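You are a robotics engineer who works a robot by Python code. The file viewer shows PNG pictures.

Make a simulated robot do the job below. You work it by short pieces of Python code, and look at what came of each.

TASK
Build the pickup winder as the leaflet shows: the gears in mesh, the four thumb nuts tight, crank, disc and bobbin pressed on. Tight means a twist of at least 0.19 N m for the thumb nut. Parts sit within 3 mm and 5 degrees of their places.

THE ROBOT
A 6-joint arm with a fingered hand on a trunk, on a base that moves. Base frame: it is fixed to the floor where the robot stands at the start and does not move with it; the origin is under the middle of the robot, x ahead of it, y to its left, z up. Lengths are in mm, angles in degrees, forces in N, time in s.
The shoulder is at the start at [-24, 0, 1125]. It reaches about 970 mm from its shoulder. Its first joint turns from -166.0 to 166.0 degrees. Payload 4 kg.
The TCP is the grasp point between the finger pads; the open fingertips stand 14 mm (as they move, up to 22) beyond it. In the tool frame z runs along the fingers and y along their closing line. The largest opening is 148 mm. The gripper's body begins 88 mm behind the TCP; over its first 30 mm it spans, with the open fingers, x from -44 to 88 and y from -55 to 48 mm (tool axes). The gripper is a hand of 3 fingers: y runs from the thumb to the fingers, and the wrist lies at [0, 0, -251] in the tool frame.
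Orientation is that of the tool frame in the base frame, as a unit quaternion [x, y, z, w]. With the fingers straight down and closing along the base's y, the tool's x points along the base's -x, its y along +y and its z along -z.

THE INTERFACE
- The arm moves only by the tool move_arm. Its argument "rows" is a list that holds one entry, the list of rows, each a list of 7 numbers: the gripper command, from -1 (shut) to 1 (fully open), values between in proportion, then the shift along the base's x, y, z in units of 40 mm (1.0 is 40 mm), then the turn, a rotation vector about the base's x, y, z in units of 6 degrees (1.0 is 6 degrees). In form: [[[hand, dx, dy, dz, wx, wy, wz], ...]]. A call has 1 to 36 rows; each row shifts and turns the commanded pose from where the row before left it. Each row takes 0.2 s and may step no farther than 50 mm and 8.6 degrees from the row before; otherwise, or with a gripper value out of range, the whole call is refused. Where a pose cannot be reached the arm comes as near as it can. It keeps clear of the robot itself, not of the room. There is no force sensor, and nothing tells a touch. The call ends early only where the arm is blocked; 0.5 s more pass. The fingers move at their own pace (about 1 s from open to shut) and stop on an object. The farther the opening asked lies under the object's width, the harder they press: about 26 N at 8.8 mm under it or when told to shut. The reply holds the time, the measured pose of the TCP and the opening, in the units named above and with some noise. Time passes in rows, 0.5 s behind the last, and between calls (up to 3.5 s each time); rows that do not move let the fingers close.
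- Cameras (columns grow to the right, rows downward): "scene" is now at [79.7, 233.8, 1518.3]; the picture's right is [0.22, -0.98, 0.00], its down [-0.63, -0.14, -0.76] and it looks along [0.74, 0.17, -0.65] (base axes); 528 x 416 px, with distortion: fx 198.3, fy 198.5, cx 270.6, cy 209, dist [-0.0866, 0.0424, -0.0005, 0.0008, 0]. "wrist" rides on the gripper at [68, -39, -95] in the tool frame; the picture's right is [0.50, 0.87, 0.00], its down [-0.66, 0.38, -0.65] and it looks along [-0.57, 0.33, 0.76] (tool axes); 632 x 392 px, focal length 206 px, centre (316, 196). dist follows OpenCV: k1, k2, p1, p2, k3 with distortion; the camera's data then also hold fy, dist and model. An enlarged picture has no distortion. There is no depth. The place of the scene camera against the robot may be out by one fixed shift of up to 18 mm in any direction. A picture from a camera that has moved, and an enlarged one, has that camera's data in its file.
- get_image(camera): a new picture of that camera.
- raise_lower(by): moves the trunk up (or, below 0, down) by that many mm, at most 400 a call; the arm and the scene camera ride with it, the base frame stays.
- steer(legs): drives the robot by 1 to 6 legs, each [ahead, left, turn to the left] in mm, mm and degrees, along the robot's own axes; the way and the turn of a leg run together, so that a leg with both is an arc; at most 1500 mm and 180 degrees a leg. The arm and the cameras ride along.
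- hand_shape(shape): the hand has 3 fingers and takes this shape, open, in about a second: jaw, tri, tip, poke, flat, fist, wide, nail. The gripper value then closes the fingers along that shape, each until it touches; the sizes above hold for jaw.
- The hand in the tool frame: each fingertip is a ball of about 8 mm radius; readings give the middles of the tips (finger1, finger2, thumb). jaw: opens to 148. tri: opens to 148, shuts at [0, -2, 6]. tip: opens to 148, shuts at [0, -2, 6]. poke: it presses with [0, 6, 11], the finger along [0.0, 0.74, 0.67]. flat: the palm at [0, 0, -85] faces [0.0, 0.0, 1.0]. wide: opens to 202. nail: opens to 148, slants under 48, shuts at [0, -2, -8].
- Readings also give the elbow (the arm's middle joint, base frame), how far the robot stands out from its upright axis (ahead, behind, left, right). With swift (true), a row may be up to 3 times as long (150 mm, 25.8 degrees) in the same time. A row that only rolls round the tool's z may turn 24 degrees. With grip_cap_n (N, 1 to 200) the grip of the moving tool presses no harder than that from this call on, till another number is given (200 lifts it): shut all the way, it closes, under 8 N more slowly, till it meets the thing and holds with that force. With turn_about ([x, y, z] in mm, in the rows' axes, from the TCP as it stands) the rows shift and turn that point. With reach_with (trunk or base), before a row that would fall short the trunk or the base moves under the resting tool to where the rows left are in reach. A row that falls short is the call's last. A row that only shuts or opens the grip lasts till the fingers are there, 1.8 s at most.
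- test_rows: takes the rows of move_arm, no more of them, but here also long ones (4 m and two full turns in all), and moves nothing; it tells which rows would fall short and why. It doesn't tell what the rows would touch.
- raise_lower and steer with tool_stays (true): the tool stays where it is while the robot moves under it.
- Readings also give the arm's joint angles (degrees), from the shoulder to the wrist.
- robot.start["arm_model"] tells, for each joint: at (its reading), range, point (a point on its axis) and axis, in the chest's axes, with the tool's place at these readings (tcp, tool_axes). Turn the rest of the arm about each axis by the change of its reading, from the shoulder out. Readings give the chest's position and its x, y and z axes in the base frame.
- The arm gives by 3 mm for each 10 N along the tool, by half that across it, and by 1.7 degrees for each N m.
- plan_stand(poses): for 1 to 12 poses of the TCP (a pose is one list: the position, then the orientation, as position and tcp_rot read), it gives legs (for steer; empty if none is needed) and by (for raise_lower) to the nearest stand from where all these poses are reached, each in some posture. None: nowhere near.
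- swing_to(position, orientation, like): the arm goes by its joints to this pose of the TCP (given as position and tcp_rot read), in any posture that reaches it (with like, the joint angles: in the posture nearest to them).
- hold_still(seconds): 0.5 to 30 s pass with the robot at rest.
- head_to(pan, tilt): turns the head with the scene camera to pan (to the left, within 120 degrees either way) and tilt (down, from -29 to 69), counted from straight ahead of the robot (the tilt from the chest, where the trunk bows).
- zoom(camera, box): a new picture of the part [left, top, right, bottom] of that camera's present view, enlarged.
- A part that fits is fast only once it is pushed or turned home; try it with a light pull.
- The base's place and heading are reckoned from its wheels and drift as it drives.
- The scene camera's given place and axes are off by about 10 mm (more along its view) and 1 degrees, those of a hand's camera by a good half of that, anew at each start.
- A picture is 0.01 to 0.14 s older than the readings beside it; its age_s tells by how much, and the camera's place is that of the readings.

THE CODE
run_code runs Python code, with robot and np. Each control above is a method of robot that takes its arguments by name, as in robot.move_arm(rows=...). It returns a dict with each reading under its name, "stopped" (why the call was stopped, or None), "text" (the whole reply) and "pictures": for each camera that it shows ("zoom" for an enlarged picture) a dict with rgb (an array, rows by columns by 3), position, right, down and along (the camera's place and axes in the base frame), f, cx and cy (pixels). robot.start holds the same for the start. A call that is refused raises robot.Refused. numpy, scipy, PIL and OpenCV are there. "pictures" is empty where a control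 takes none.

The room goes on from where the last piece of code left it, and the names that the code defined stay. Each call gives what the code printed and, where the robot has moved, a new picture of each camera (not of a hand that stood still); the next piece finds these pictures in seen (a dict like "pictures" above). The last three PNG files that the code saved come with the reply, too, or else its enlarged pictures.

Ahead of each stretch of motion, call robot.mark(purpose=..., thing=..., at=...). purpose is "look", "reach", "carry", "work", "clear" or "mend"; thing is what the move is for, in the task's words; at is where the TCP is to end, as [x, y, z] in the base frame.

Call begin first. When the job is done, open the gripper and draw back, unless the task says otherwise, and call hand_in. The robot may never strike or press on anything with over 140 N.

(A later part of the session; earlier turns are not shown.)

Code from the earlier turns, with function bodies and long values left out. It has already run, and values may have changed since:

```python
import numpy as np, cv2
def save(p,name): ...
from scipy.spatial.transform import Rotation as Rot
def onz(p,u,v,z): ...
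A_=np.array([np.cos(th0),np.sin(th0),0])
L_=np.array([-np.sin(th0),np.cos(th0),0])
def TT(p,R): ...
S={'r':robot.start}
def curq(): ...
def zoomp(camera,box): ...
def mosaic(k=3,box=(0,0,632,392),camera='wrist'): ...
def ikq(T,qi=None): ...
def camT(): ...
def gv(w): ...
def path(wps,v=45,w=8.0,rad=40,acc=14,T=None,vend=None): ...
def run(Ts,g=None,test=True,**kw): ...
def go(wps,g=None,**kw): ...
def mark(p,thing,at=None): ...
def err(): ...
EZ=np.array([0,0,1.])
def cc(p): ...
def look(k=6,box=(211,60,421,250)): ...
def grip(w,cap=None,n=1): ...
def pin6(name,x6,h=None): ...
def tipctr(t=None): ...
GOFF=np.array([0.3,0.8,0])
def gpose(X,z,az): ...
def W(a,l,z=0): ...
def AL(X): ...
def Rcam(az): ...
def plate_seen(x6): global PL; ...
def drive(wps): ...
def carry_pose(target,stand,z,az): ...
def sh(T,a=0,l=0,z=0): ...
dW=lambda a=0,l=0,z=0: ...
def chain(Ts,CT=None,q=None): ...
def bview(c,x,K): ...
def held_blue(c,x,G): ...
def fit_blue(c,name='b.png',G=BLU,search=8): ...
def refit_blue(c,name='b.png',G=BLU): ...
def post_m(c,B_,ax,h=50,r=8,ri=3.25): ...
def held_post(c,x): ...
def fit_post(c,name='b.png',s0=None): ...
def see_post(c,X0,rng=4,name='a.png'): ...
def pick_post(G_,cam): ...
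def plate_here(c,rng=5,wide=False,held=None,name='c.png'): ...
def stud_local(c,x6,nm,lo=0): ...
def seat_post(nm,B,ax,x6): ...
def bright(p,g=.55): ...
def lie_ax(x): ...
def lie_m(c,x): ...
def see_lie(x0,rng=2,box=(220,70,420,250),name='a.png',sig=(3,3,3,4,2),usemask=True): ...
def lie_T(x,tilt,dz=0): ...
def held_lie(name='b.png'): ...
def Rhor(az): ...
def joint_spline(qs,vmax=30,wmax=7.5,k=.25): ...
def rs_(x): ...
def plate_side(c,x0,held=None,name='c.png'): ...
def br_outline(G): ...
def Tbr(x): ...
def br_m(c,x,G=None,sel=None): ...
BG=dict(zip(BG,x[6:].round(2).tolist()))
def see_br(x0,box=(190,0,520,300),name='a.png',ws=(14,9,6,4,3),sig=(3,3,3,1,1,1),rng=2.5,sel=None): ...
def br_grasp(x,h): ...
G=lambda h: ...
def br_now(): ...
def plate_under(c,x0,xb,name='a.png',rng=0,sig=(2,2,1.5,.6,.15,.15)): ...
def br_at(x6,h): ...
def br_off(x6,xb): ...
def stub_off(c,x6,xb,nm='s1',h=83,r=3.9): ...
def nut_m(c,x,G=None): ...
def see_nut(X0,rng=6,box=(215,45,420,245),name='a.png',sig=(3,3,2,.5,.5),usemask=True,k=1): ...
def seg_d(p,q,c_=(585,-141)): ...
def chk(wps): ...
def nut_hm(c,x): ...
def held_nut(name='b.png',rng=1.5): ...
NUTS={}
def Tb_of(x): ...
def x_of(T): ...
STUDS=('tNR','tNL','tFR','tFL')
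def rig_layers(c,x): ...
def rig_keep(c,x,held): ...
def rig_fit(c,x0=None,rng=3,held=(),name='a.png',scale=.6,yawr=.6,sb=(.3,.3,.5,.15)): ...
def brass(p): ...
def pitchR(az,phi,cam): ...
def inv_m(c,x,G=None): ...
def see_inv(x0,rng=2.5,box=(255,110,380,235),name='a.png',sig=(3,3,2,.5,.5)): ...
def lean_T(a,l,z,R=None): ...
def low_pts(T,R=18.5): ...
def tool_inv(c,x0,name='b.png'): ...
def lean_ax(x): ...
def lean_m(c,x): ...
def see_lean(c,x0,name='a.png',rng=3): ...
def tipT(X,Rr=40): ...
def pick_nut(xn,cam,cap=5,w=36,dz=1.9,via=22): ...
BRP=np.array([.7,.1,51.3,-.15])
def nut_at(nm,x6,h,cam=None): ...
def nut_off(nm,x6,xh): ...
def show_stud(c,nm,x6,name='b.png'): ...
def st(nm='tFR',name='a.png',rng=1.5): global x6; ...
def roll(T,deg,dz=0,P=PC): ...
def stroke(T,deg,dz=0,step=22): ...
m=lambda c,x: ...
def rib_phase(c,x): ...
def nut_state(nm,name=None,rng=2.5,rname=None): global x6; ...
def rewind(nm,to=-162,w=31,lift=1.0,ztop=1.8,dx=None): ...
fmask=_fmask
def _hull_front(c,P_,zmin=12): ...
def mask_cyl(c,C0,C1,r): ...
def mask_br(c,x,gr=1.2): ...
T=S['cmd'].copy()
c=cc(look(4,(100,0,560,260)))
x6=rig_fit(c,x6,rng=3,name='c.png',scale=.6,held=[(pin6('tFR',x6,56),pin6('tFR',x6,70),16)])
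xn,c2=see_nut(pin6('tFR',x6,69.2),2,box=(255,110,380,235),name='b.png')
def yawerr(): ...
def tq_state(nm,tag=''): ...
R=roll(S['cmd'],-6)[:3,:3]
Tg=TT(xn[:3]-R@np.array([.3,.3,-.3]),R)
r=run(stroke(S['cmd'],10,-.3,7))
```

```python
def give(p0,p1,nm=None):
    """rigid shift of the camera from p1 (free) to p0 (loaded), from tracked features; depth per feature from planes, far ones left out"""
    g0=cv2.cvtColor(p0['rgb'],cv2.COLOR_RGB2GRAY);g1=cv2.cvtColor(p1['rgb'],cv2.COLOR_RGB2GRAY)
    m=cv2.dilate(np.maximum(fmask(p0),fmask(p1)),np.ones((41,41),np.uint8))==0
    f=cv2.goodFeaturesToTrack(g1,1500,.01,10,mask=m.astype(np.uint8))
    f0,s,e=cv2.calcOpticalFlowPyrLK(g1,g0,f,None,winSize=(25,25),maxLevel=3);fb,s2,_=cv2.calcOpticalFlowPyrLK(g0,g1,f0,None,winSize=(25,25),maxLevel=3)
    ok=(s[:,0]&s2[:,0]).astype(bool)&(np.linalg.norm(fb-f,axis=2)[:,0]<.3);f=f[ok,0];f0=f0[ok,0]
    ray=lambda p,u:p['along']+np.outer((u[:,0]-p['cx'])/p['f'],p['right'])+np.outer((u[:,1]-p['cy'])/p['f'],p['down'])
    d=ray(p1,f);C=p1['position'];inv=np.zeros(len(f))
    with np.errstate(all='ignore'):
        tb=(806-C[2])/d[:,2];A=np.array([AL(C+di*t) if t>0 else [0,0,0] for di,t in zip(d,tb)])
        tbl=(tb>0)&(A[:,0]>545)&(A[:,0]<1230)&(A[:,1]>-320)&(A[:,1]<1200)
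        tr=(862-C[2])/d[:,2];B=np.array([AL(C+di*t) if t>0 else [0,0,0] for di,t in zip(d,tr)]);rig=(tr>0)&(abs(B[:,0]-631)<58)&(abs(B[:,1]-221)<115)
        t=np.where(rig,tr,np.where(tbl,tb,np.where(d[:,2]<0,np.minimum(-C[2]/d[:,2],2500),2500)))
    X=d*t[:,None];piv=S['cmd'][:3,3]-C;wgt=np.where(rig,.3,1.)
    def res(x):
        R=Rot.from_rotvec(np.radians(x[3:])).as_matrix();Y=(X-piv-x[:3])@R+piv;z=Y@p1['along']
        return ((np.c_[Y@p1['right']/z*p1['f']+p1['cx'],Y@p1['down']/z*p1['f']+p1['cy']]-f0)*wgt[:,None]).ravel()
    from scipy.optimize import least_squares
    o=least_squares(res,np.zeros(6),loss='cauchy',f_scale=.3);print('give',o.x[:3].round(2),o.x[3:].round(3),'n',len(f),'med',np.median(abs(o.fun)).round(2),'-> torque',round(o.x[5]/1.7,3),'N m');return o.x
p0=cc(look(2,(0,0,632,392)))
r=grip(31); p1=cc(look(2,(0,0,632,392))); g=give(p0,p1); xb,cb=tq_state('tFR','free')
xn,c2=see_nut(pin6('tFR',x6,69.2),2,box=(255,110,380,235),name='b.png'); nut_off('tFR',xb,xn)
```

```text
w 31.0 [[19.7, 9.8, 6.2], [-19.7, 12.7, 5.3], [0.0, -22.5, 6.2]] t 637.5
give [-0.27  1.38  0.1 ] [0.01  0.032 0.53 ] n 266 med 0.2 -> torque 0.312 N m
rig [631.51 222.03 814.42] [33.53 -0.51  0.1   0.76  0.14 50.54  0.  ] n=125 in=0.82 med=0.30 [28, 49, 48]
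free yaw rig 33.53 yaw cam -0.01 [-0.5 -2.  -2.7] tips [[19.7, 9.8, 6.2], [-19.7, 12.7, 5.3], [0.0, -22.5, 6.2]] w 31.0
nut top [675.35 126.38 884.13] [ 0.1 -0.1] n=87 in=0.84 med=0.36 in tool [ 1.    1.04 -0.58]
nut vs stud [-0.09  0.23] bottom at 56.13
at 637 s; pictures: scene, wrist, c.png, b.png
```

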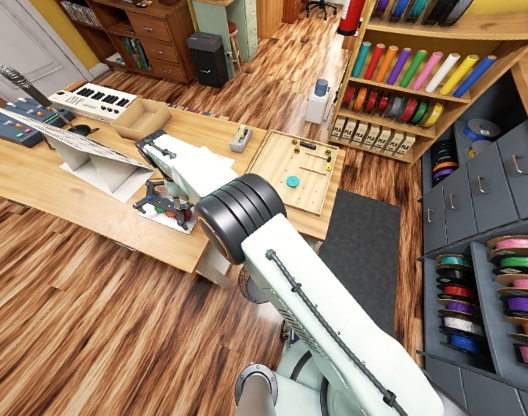

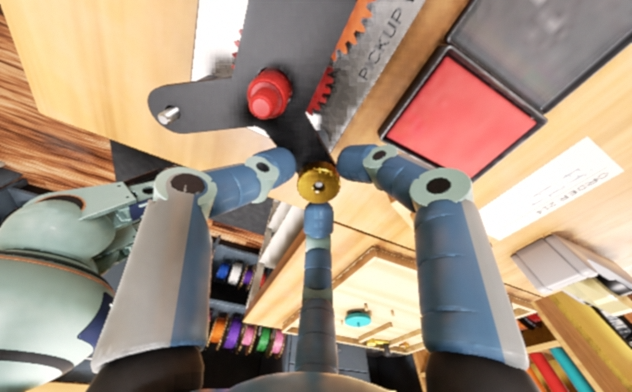

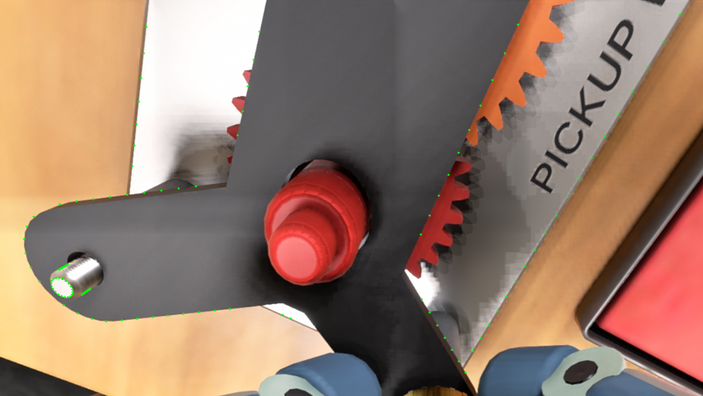

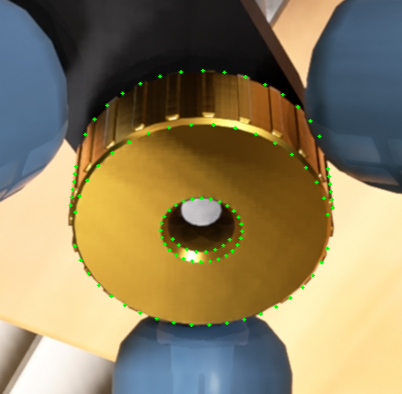

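```python
NUTS['tFR']=0
```

```text
at 637 s; pictures: none, as the robot has not moved
```

```python
p=zoomp('scene',[240,120,350,220]); save(p,'a.png'); print(S['r']['text'])
```

```text
time_s: 637.5
position: [473.5, 389.5, 882.1]
tcp_rot: [0.493, 0.87, 0.002, 0.0]
width: 31.0
shape: tri
fingertips: [[19.7, 9.8, 6.2], [-19.7, 12.7, 5.3], [0.0, -22.5, 6.2]]
joint angles: [-63.7, 63.5, 0.0, 45.1, -7.8, 67.8, 69.2]
elbow: [528.5, 57.1, 1225.7]
joints allow a turn about the tool's z of: [100.0, -240.0]
trunk travel left (down, up): [-268.0, 49.0]
robot x, y, heading: [579.4, -286.0, 33.6]
stands out: [336.0, 283.0, 717.0, 260.0]
chest position: [532.2, -316.7, 1121.4]
chest axes: [[0.825, 0.5478, -0.1392], [-0.5531, 0.8331, 0.0], [0.1159, 0.077, 0.9903]]
head pan, tilt: [19.9, 62.0]
at 637 s; pictures: a.png
```

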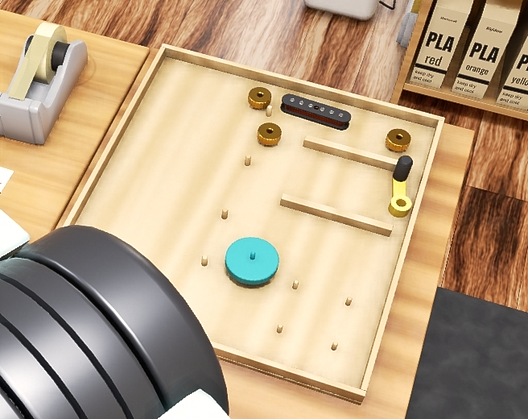

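```python
plate_seen(xb[:6]); print(chk([(612,-620)]))
N2=W(1100,-138,821); stand=(612,-620)
Tc=carry_pose(N2,stand,915,-90); T=S['cmd'].copy(); print(AL(Tc[:3,3]))
def camaz(T): v=T[:3,:3]@np.array([68,-39,0.]); return np.degrees(np.arctan2(v@L_,v@A_))
az0=camaz(T); print(az0)
mark('clear','thumb nut',sh(T,0,0,35)[:3,3])
T1=sh(T,0,0,38); azs=np.linspace(az0,270,4)
mid=[TT(T1[:3,3]+(Tc[:3,3]-T1[:3,3])*f+EZ*10,Rcam(a)) for f,a in zip((1/3,2/3),azs[1:3])]
Ts=path([T1]+mid+[Tc],v=40,w=8.3,rad=25); print(len(Ts), ikq(Tc,curq()+[30,0,0,0,0,-170]))
r=run(Ts[:3],gv(34)); mark('reach','thumb nut',N2); r=run(Ts[3:],gv(36)); err()
r=drive([stand])
```

```text
[(408, 287)]
[882.894 -19.459 915.   ]
117.81974970706155
22 (array([ -42.971,   62.269,   37.33 ,   -5.649,   74.59 , -105.006]), np.float64(0.03659619448762918))
cam-cmd [-1.02  0.06 -2.07] [-0.45  0.2  -0.06] read-cmd [-1.4 -0.3 -0.5] w 36.7 q [ -43.    62.4   37.3   -5.4   74.9 -105. ] t 642.9
base [ 615.  -619.9] 0.8 tcp [1096.5 -135.8  915. ] t 645.0
at 645 s; pictures: scene, wrist
```

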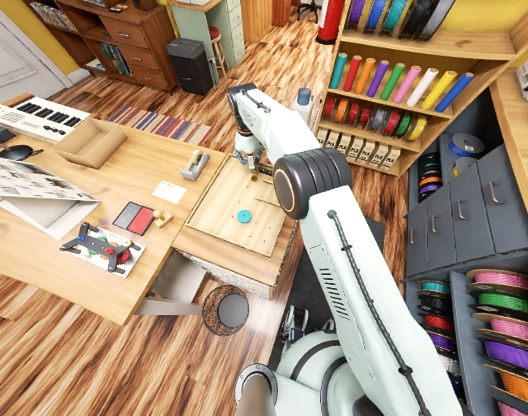

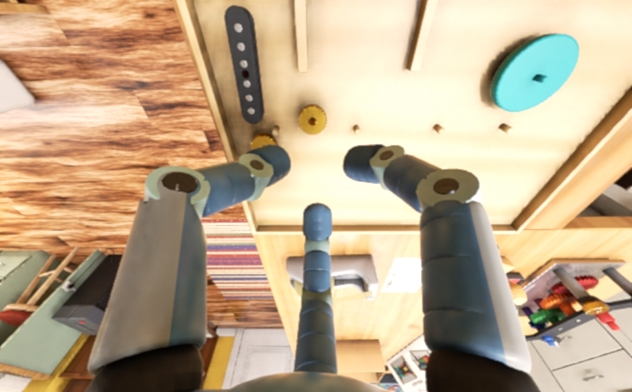

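```python
xn,c=see_nut(W(1100,-138,821),14,box=(250,70,380,170),name='a.png',k=2)
cb_=cc(look(6,(205,0,315,160))); save(cb_,'b.png')
cd_=cc(look(6,(470,15,600,130))); save(cd_,'c.png')
V1=dict(bob=cb_,disc=cd_,n2=xn.copy())
```

```text
nut top [1101.33 -140.41  823.44] [ 0.1 -0.3] n=101 in=0.84 med=0.25 in tool [ 1.61 -6.53 91.56]
at 645 s; pictures: a.png, b.png, c.png
```

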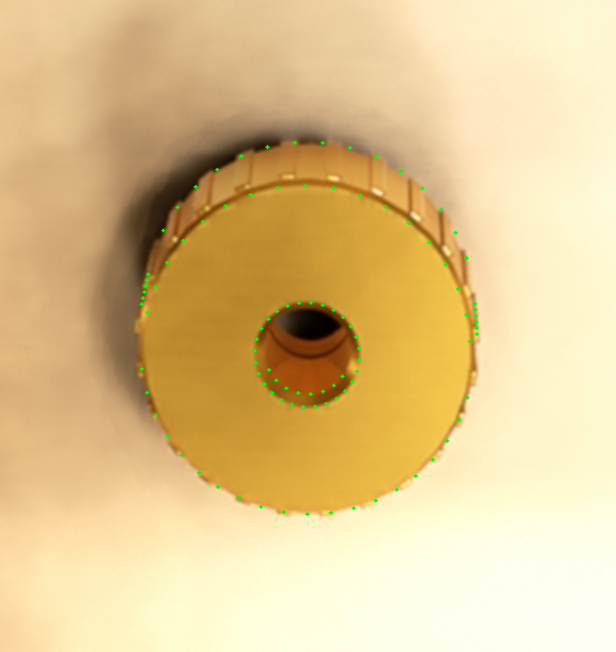

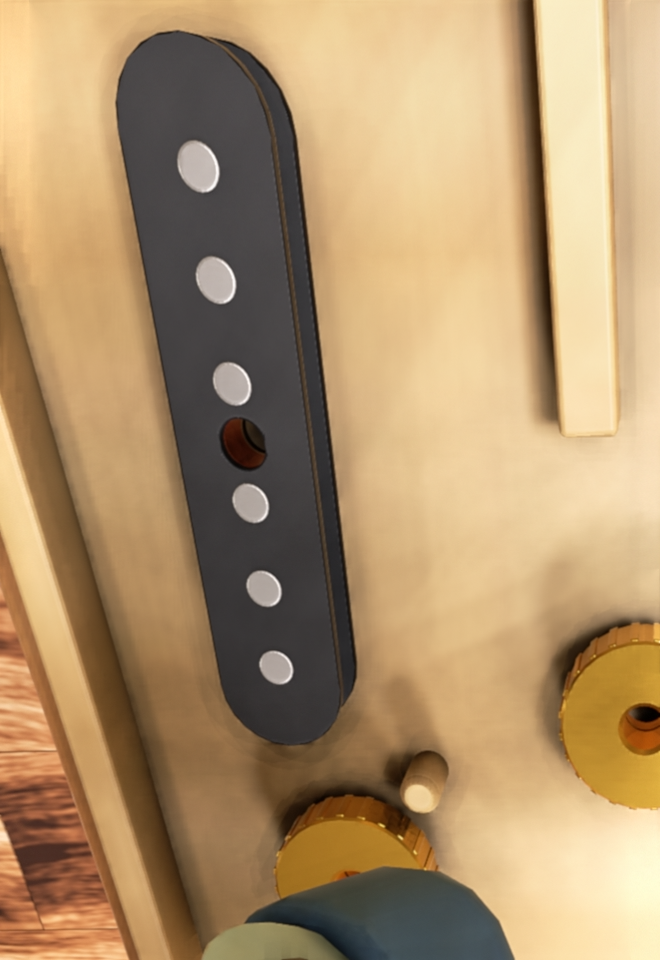

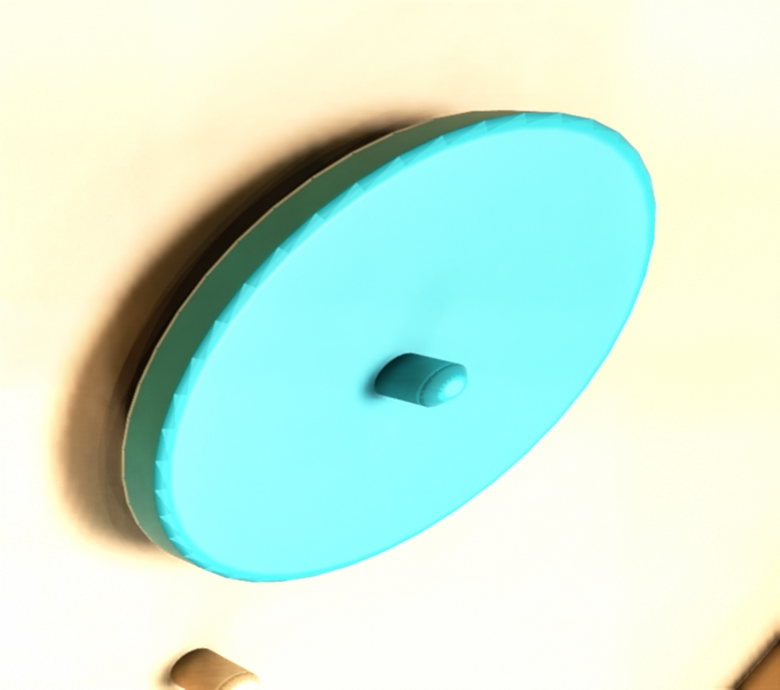

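```python
Th=gpose(xn[:3],852,-90); mark('reach','thumb nut',gpose(xn[:3],824,-90)[:3,3])
r=go([Th],g=gv(36),v=30,acc=10)
xn,c=see_nut(np.r_[xn[:2],822],3,box=(255,90,380,220),name='a.png')
```

```text
nut top [1100.43 -140.65  822.68] [ 0.2 -0.1] n=101 in=0.81 med=0.41 in tool [ 0.97  1.46 29.32]
at 646 s; pictures: scene, wrist, a.png
```

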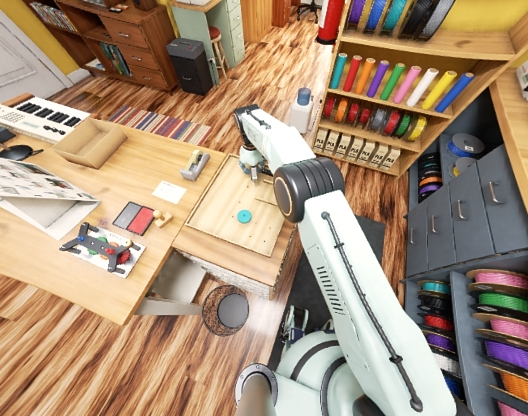

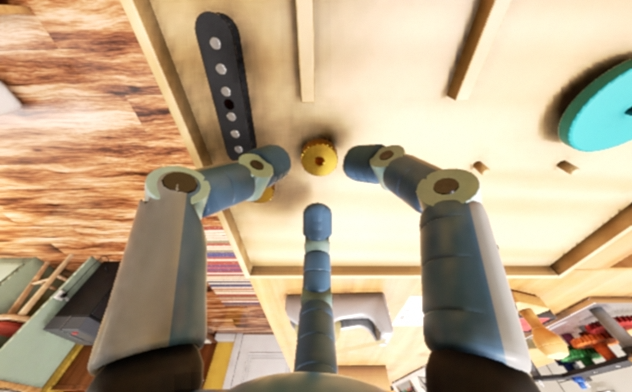

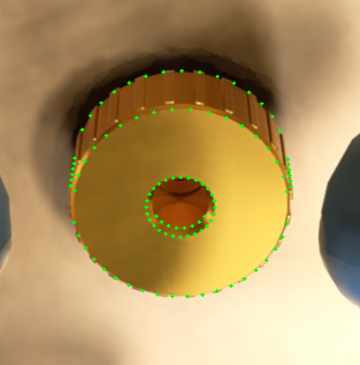

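```python
V1['bob2']=cc(look(6,(185,0,290,170)))
xh=pick_nut(xn,-90,cap=5,dz=1.7,via=12)
```

```text
nut top [1100.53 -140.99  822.35] [-0.5 -1. ] n=95 in=0.75 med=0.51 in tool [0.54 0.54 2.03]
w 21.4 [[15.9, 8.6, 5.6], [-15.7, 9.2, 5.9], [-0.4, -18.1, 6.2]] t 648.7
held nut in tool [ 0.97 -0.17  2.29] tilt [ 1.  -0.5] n=76 in=0.86 med=0.24 [0.09 0.13 0.22 0.45 0.39] tips [-0.1  0.   5.9] 18.1
at 650 s; pictures: scene, wrist, b.png
```

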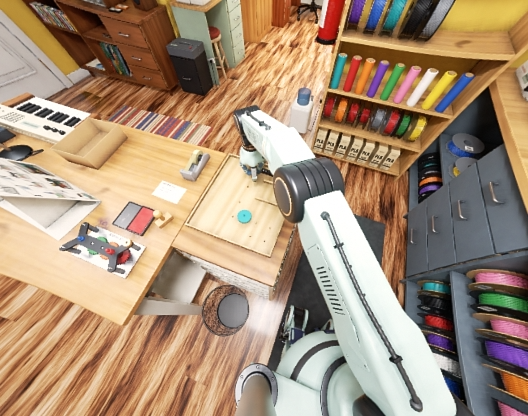

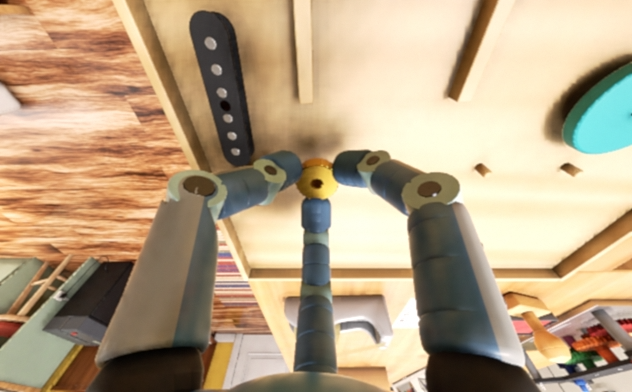

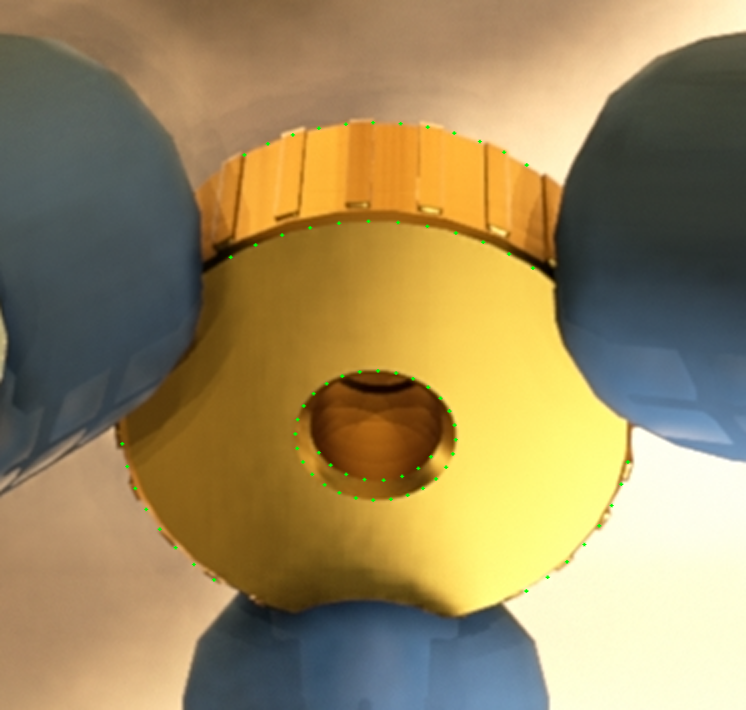

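```python
stand=(430,-515); print(chk([stand]))
Tc=carry_pose(W(588,124),stand,917,-50); T=S['cmd'].copy(); print(AL(Tc[:3,3]), ikq(Tc))
mark('carry','thumb nut',W(588,124,917))
T1=TT(T[:3,3]+(Tc[:3,3]-T[:3,3])*.12,Rcam(-86));T1[2,3]=895
Ts=path([T1,Tc],v=16,acc=2.5,w=2.5,rad=40); print(len(Ts))
r=run(Ts); print(tipctr(), r['width']); xh=held_nut()
```

```text
[(405, 285)]
[773.352  18.87  917.   ] (array([ -73.415,   55.938,   57.218,   -8.481,   64.778, -112.129]), np.float64(0.0022279934023256504))
29
(array([ 0.171, -0.153,  7.067]), np.float64(6.9480510468981445)) 0.2
held nut in tool [0.32 0.3  4.52] tilt [1.1 1.7] n=50 in=0.76 med=0.44 [0.47 0.18 0.66 1.17 1.35] tips [ 0.2 -0.2  7.1] 6.9
at 656 s; pictures: scene, wrist, b.png
```

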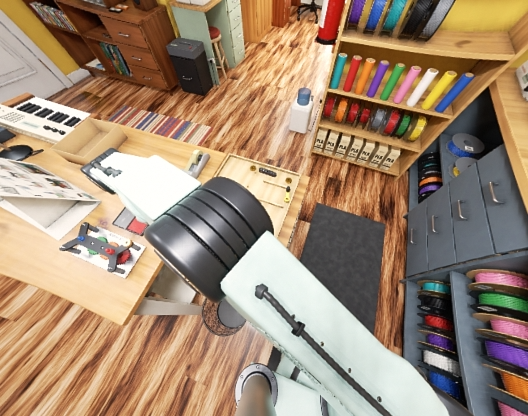

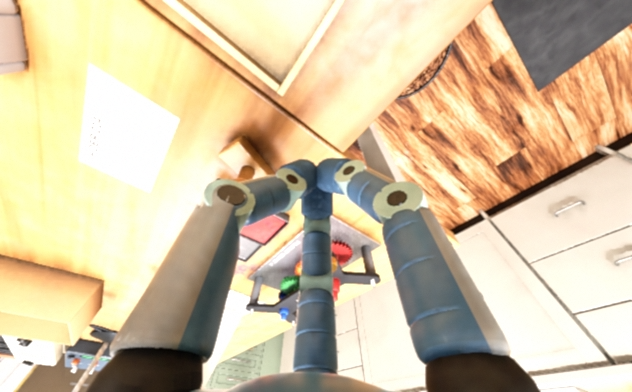

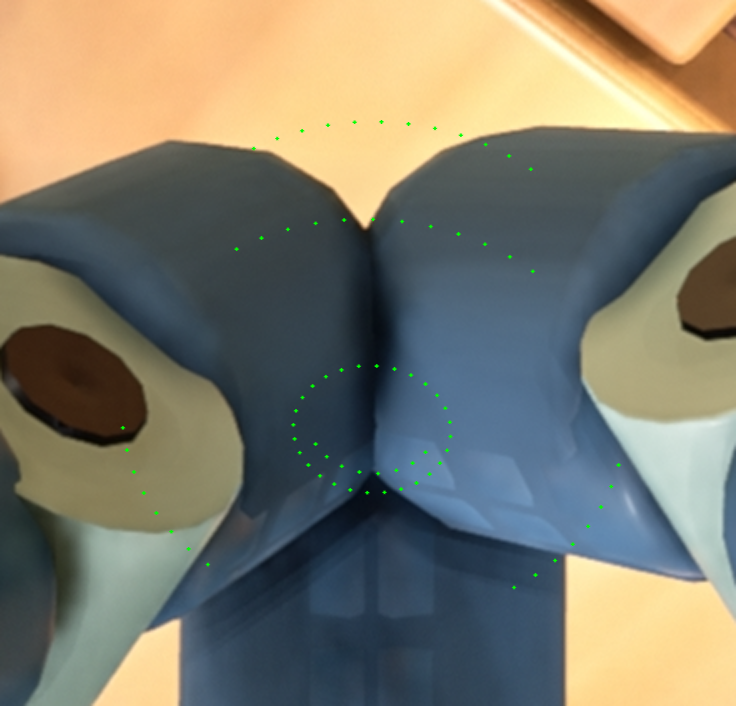

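```python
p=zoomp('scene',[205,135,315,245]); save(p,'a.png')
c=cc(look(3,(100,0,520,140))); save(c,'b.png')
```

```text
at 656 s; pictures: a.png, b.png
```

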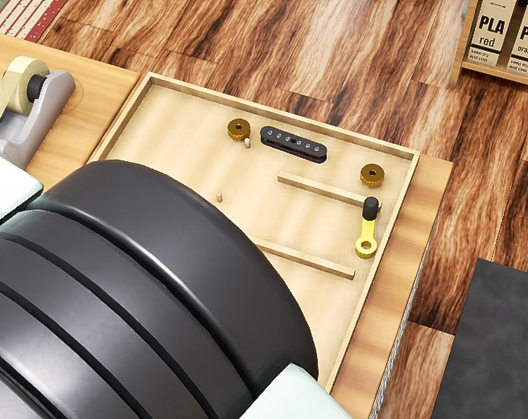

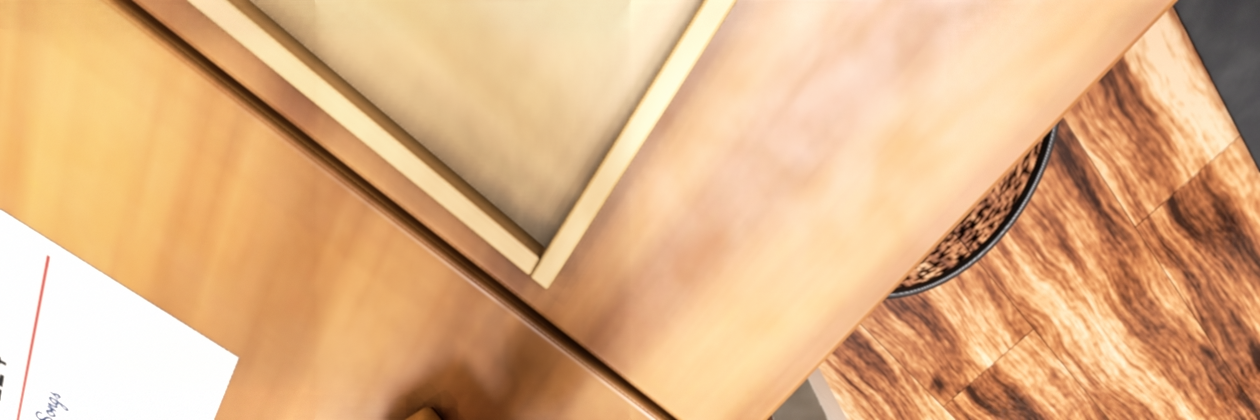

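```python
c=cc(look(2.5,(0,0,632,392))); save(c,'a.png')
p=mosaic(3,(0,100,400,416),camera='scene'); save(p,'b.png')
```

```text
at 656 s; pictures: a.png, b.png
```

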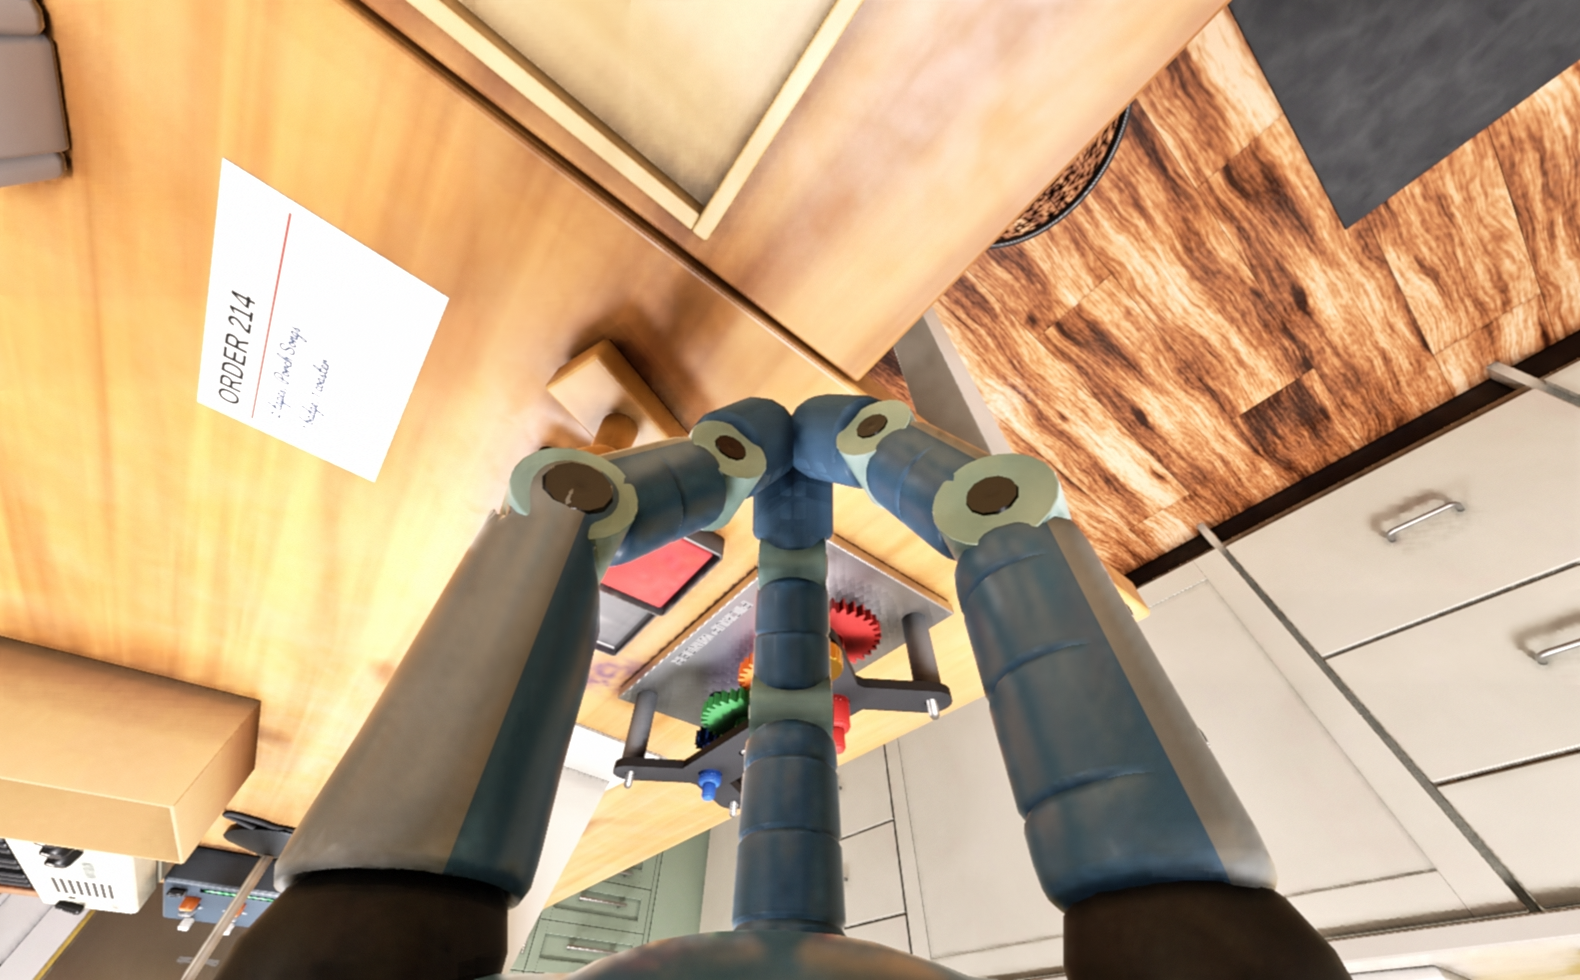

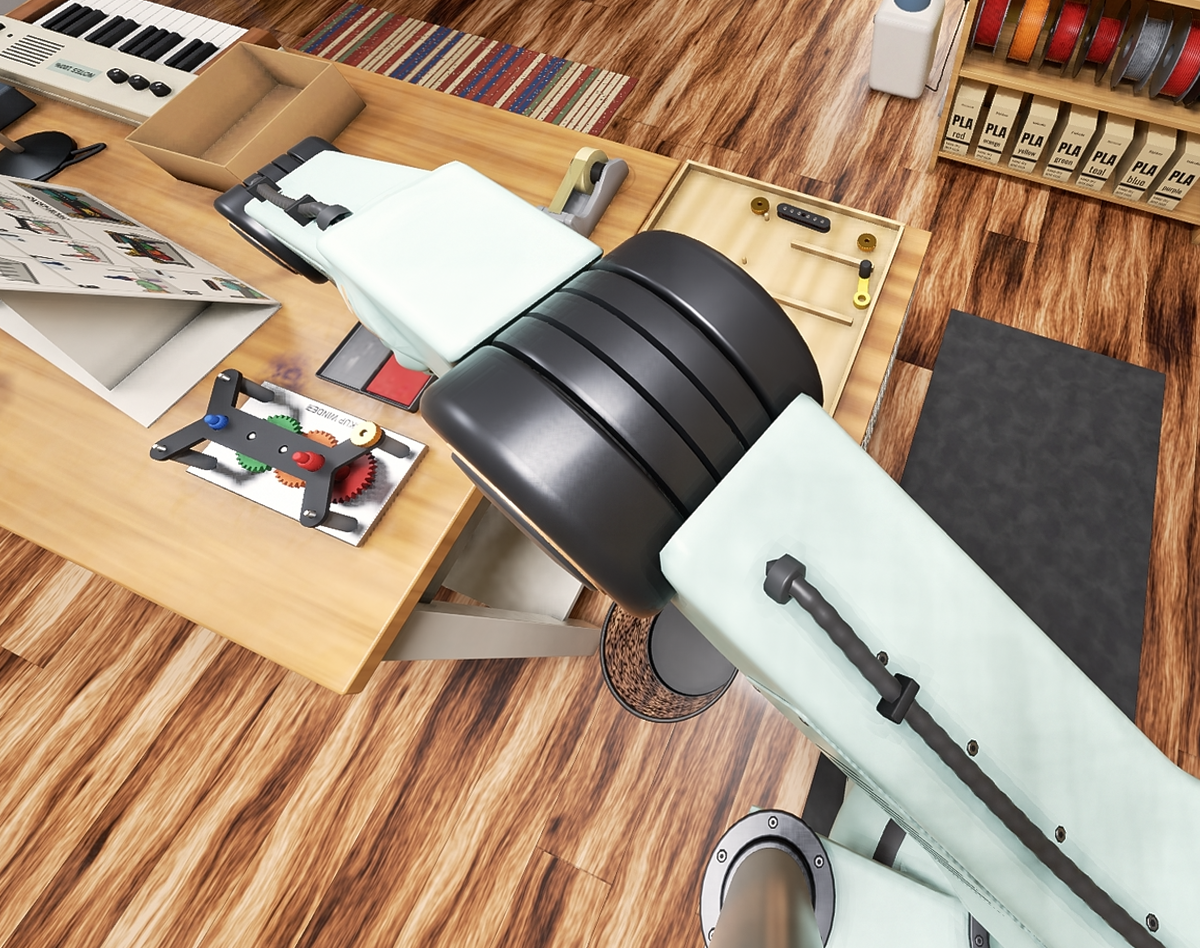

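```python
Tl=TT(W(985,-130,917),Rcam(-85)); mark('mend','thumb nut',Tl[:3,3])
r=go([Tl],g=gv(36),v=40)
```

```text
at 659 s; pictures: scene, wrist
```

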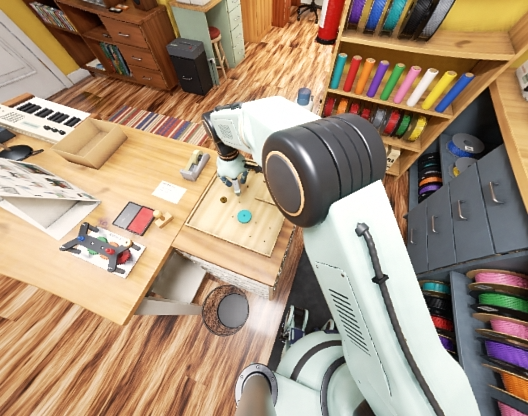

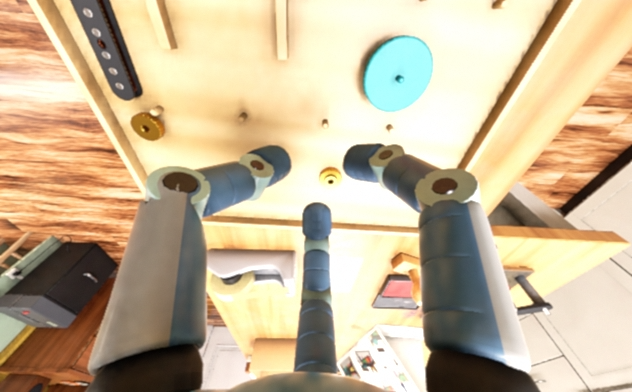

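```python
c=cc(look(6,(290,145,370,205))); save(c,'a.png'); print(AL(onz(c,40*6,30*6,818)))
p=zoomp('scene',[205,180,255,220]); save(p,'b.png')
V1['disc2']=cc(look(6,(345,20,450,125))); save(V1['disc2'],'c.png')
```

```text
[965.857 -71.666 818.   ]
at 659 s; pictures: a.png, b.png, c.png
```

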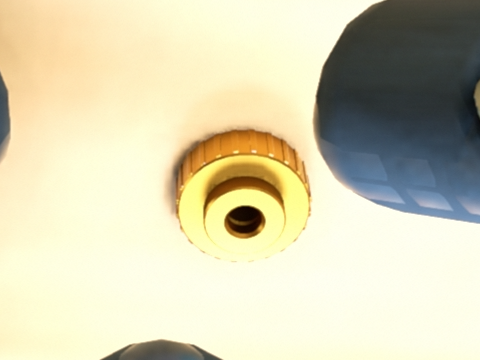

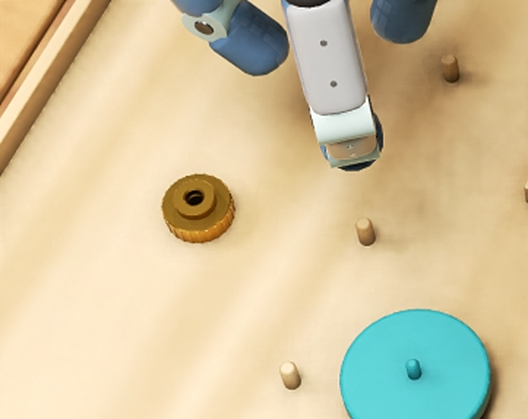

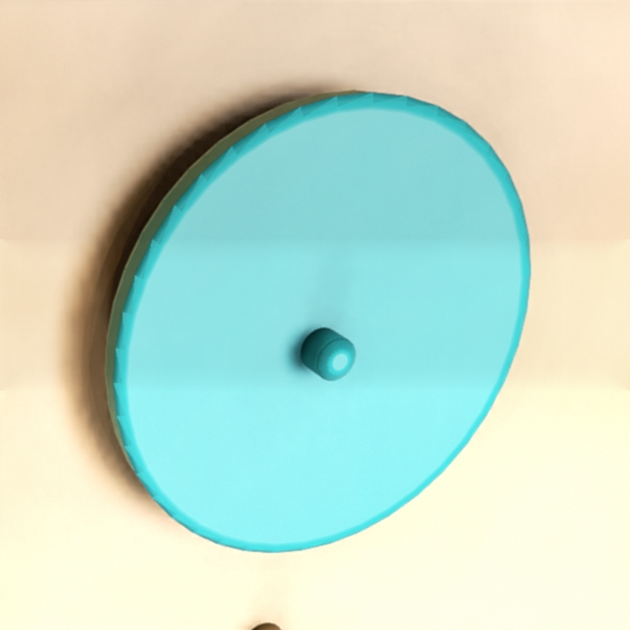

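```python
import linecache
print(see_inv.__code__.co_filename, tipT.__code__.co_filename, lean_T.__code__.co_filename, rewind.__code__.co_filename, give.__code__.co_filename)
ks=[k for k in linecache.cache if k[:6]==see_inv.__code__.co_filename[:6]]; print(len(ks),ks[-3:])
```

```text
code270 code275 code272 code285 code304
11 ['code277', 'code278', 'code279']
at 659 s; pictures: none, as the robot has not moved
```

```python
xi=see_inv(np.r_[W(965.5,-72,817.5),0,0],rng=4,box=(290,145,370,205),name='a.png',sig=(3,3,1,.3,.3))
cw=cc(look(4,(200,190,460,250))); save(cw,'b.png')
print(GOFF)
```

```text
inv nut [964.68 -66.55 820.47] [-0.  -0.1] n=129 in=0.84 med=0.54 in tool [-48.92  45.23  96.53]
[0.3 0.8 0. ]
at 659 s; pictures: a.png, b.png
```

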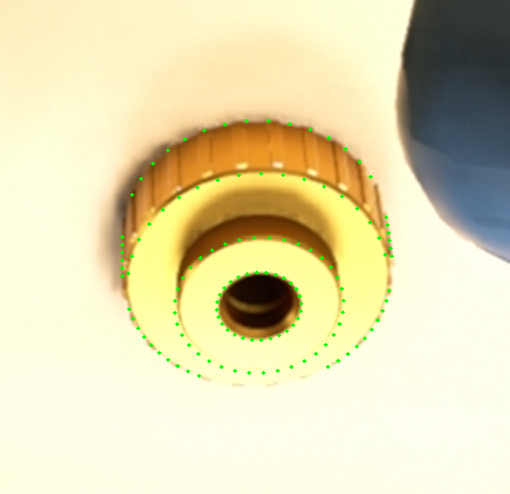

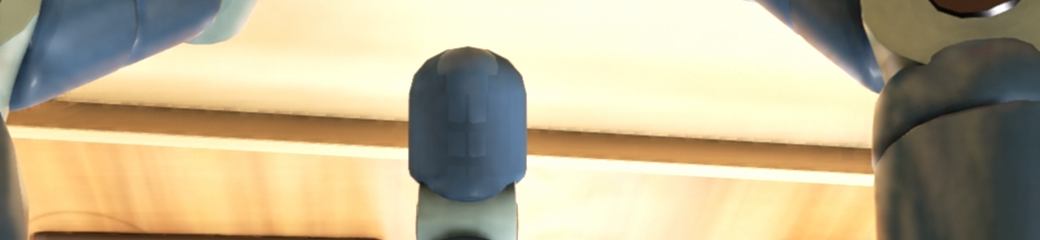

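```python
C=S['fit'][0][0]['position']; X0=C+(xi[:3]-C)*(817.9-C[2])/(xi[2]-C[2]); print(AL(X0))
Th=gpose(X0,846,151.3); mark('mend','thumb nut',gpose(X0,822,151.3)[:3,3])
Tm=gpose(X0+dW(8,-25),885,-147)
Ts=path([Tm,Th],v=25,w=8.3,acc=10); print(len(Ts),chain(Ts)[-1].round(0))
r=run(Ts,gv(37)); err()
xi=see_inv(np.r_[X0,0,0],rng=5,box=(255,90,380,220),name='a.png',sig=(3,3,2,.3,.3))
cw=cc(look(3,(0,0,632,392))); save(cw,'b.png')
```

```text
[964.345 -64.696 817.9  ]
17 [-55.  61.  55.  -8.  60.  28.   0.]
cam-cmd [ 2.06 -0.4   0.09] [0.06 0.45 0.09] read-cmd [ 1.2 -2.4  0.8] w 36.0 q [-54.5  60.1  56.5  -7.2  58.9  27.6] t 662.4
inv nut [963.59 -65.48 817.44] [-0.  0.] n=129 in=0.74 med=0.38 in tool [ 0.02 -0.25 28.56]
at 662 s; pictures: scene, wrist, a.png, b.png
```

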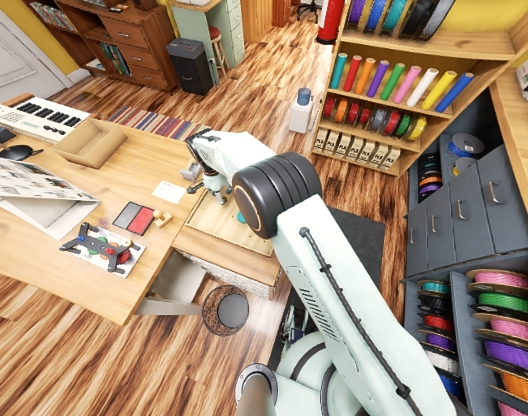

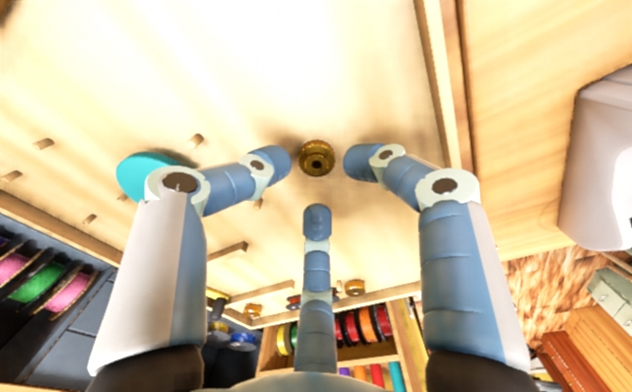

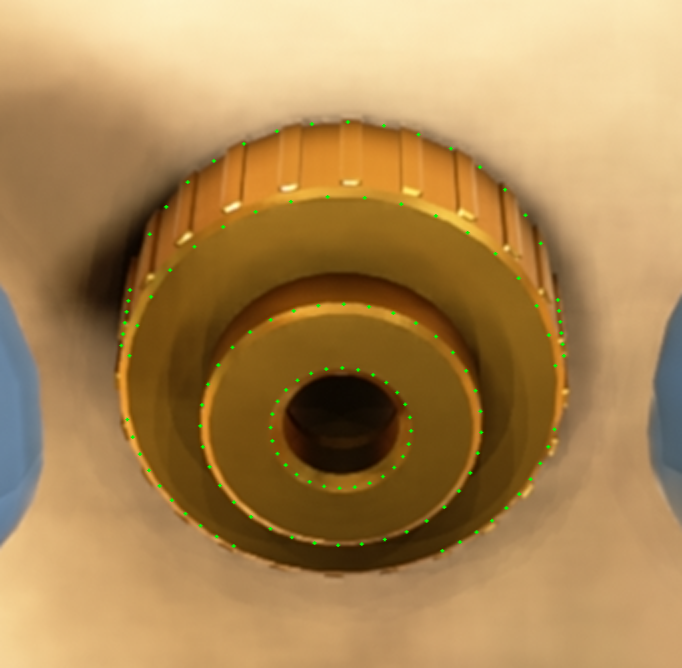

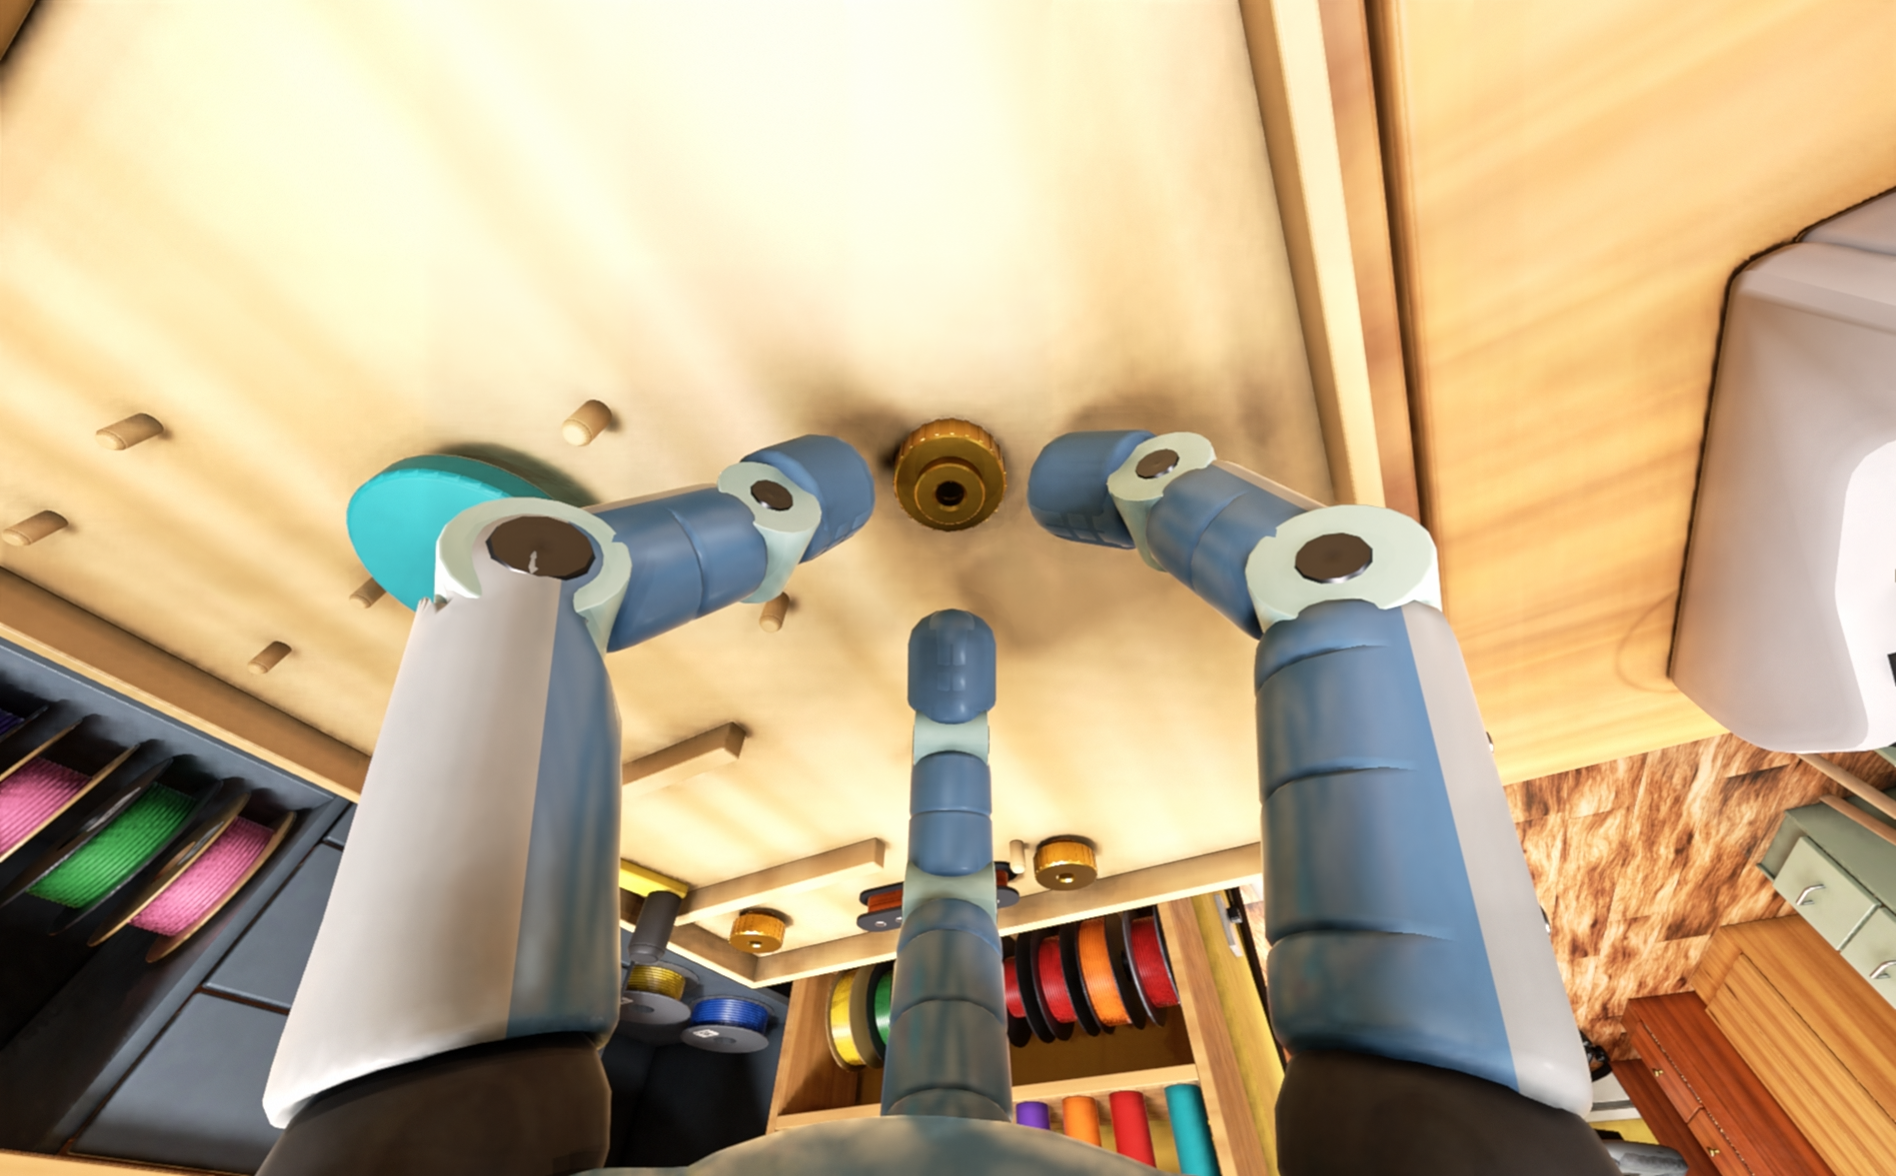

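```python
zf=xi[2]-8.5
print([AL(onz(cw,*uv,zf)).round(1) for uv in ((1240,5),(1287,250),(1337,495))])
print([AL(onz(cw,*uv,zf+13.6)).round(1) for uv in ((1277,5),(1316,250),(1356,500))])
Tg=gpose(xi[:3],xi[2]+4.1,151.3)
r=go([sh(Tg,0,0,10),Tg],g=gv(37),v=14,acc=7,rad=8);err()
xi=see_inv(xi,rng=2,name='a.png'); print(r['fingertips'])
```

```text
[array([914. ,  13.6, 808.9]), array([953.3,  14. , 808.9]), array([1016.3,   15.2,  808.9])]
[array([914.9,  13.9, 822.5]), array([950. ,  14.1, 822.5]), array([1007.7,   14.4,  822.5])]
cam-cmd [ 1.42 -1.91 -2.09] [0.17 0.42 0.13] read-cmd [ 1.7 -3.   0.6] w 36.3 q [-54.3  62.2  56.4  -7.4  56.9  27.6] t 663.6
inv nut [963.46 -65.7  816.86] [-0.3  0.1] n=129 in=0.69 med=0.52 in tool [0.18 0.57 4.67]
[[22.2, 13.5, 6.2], [-23.1, 12.9, 6.5], [0.4, -26.5, 6.4]]
at 664 s; pictures: scene, wrist, a.png
```

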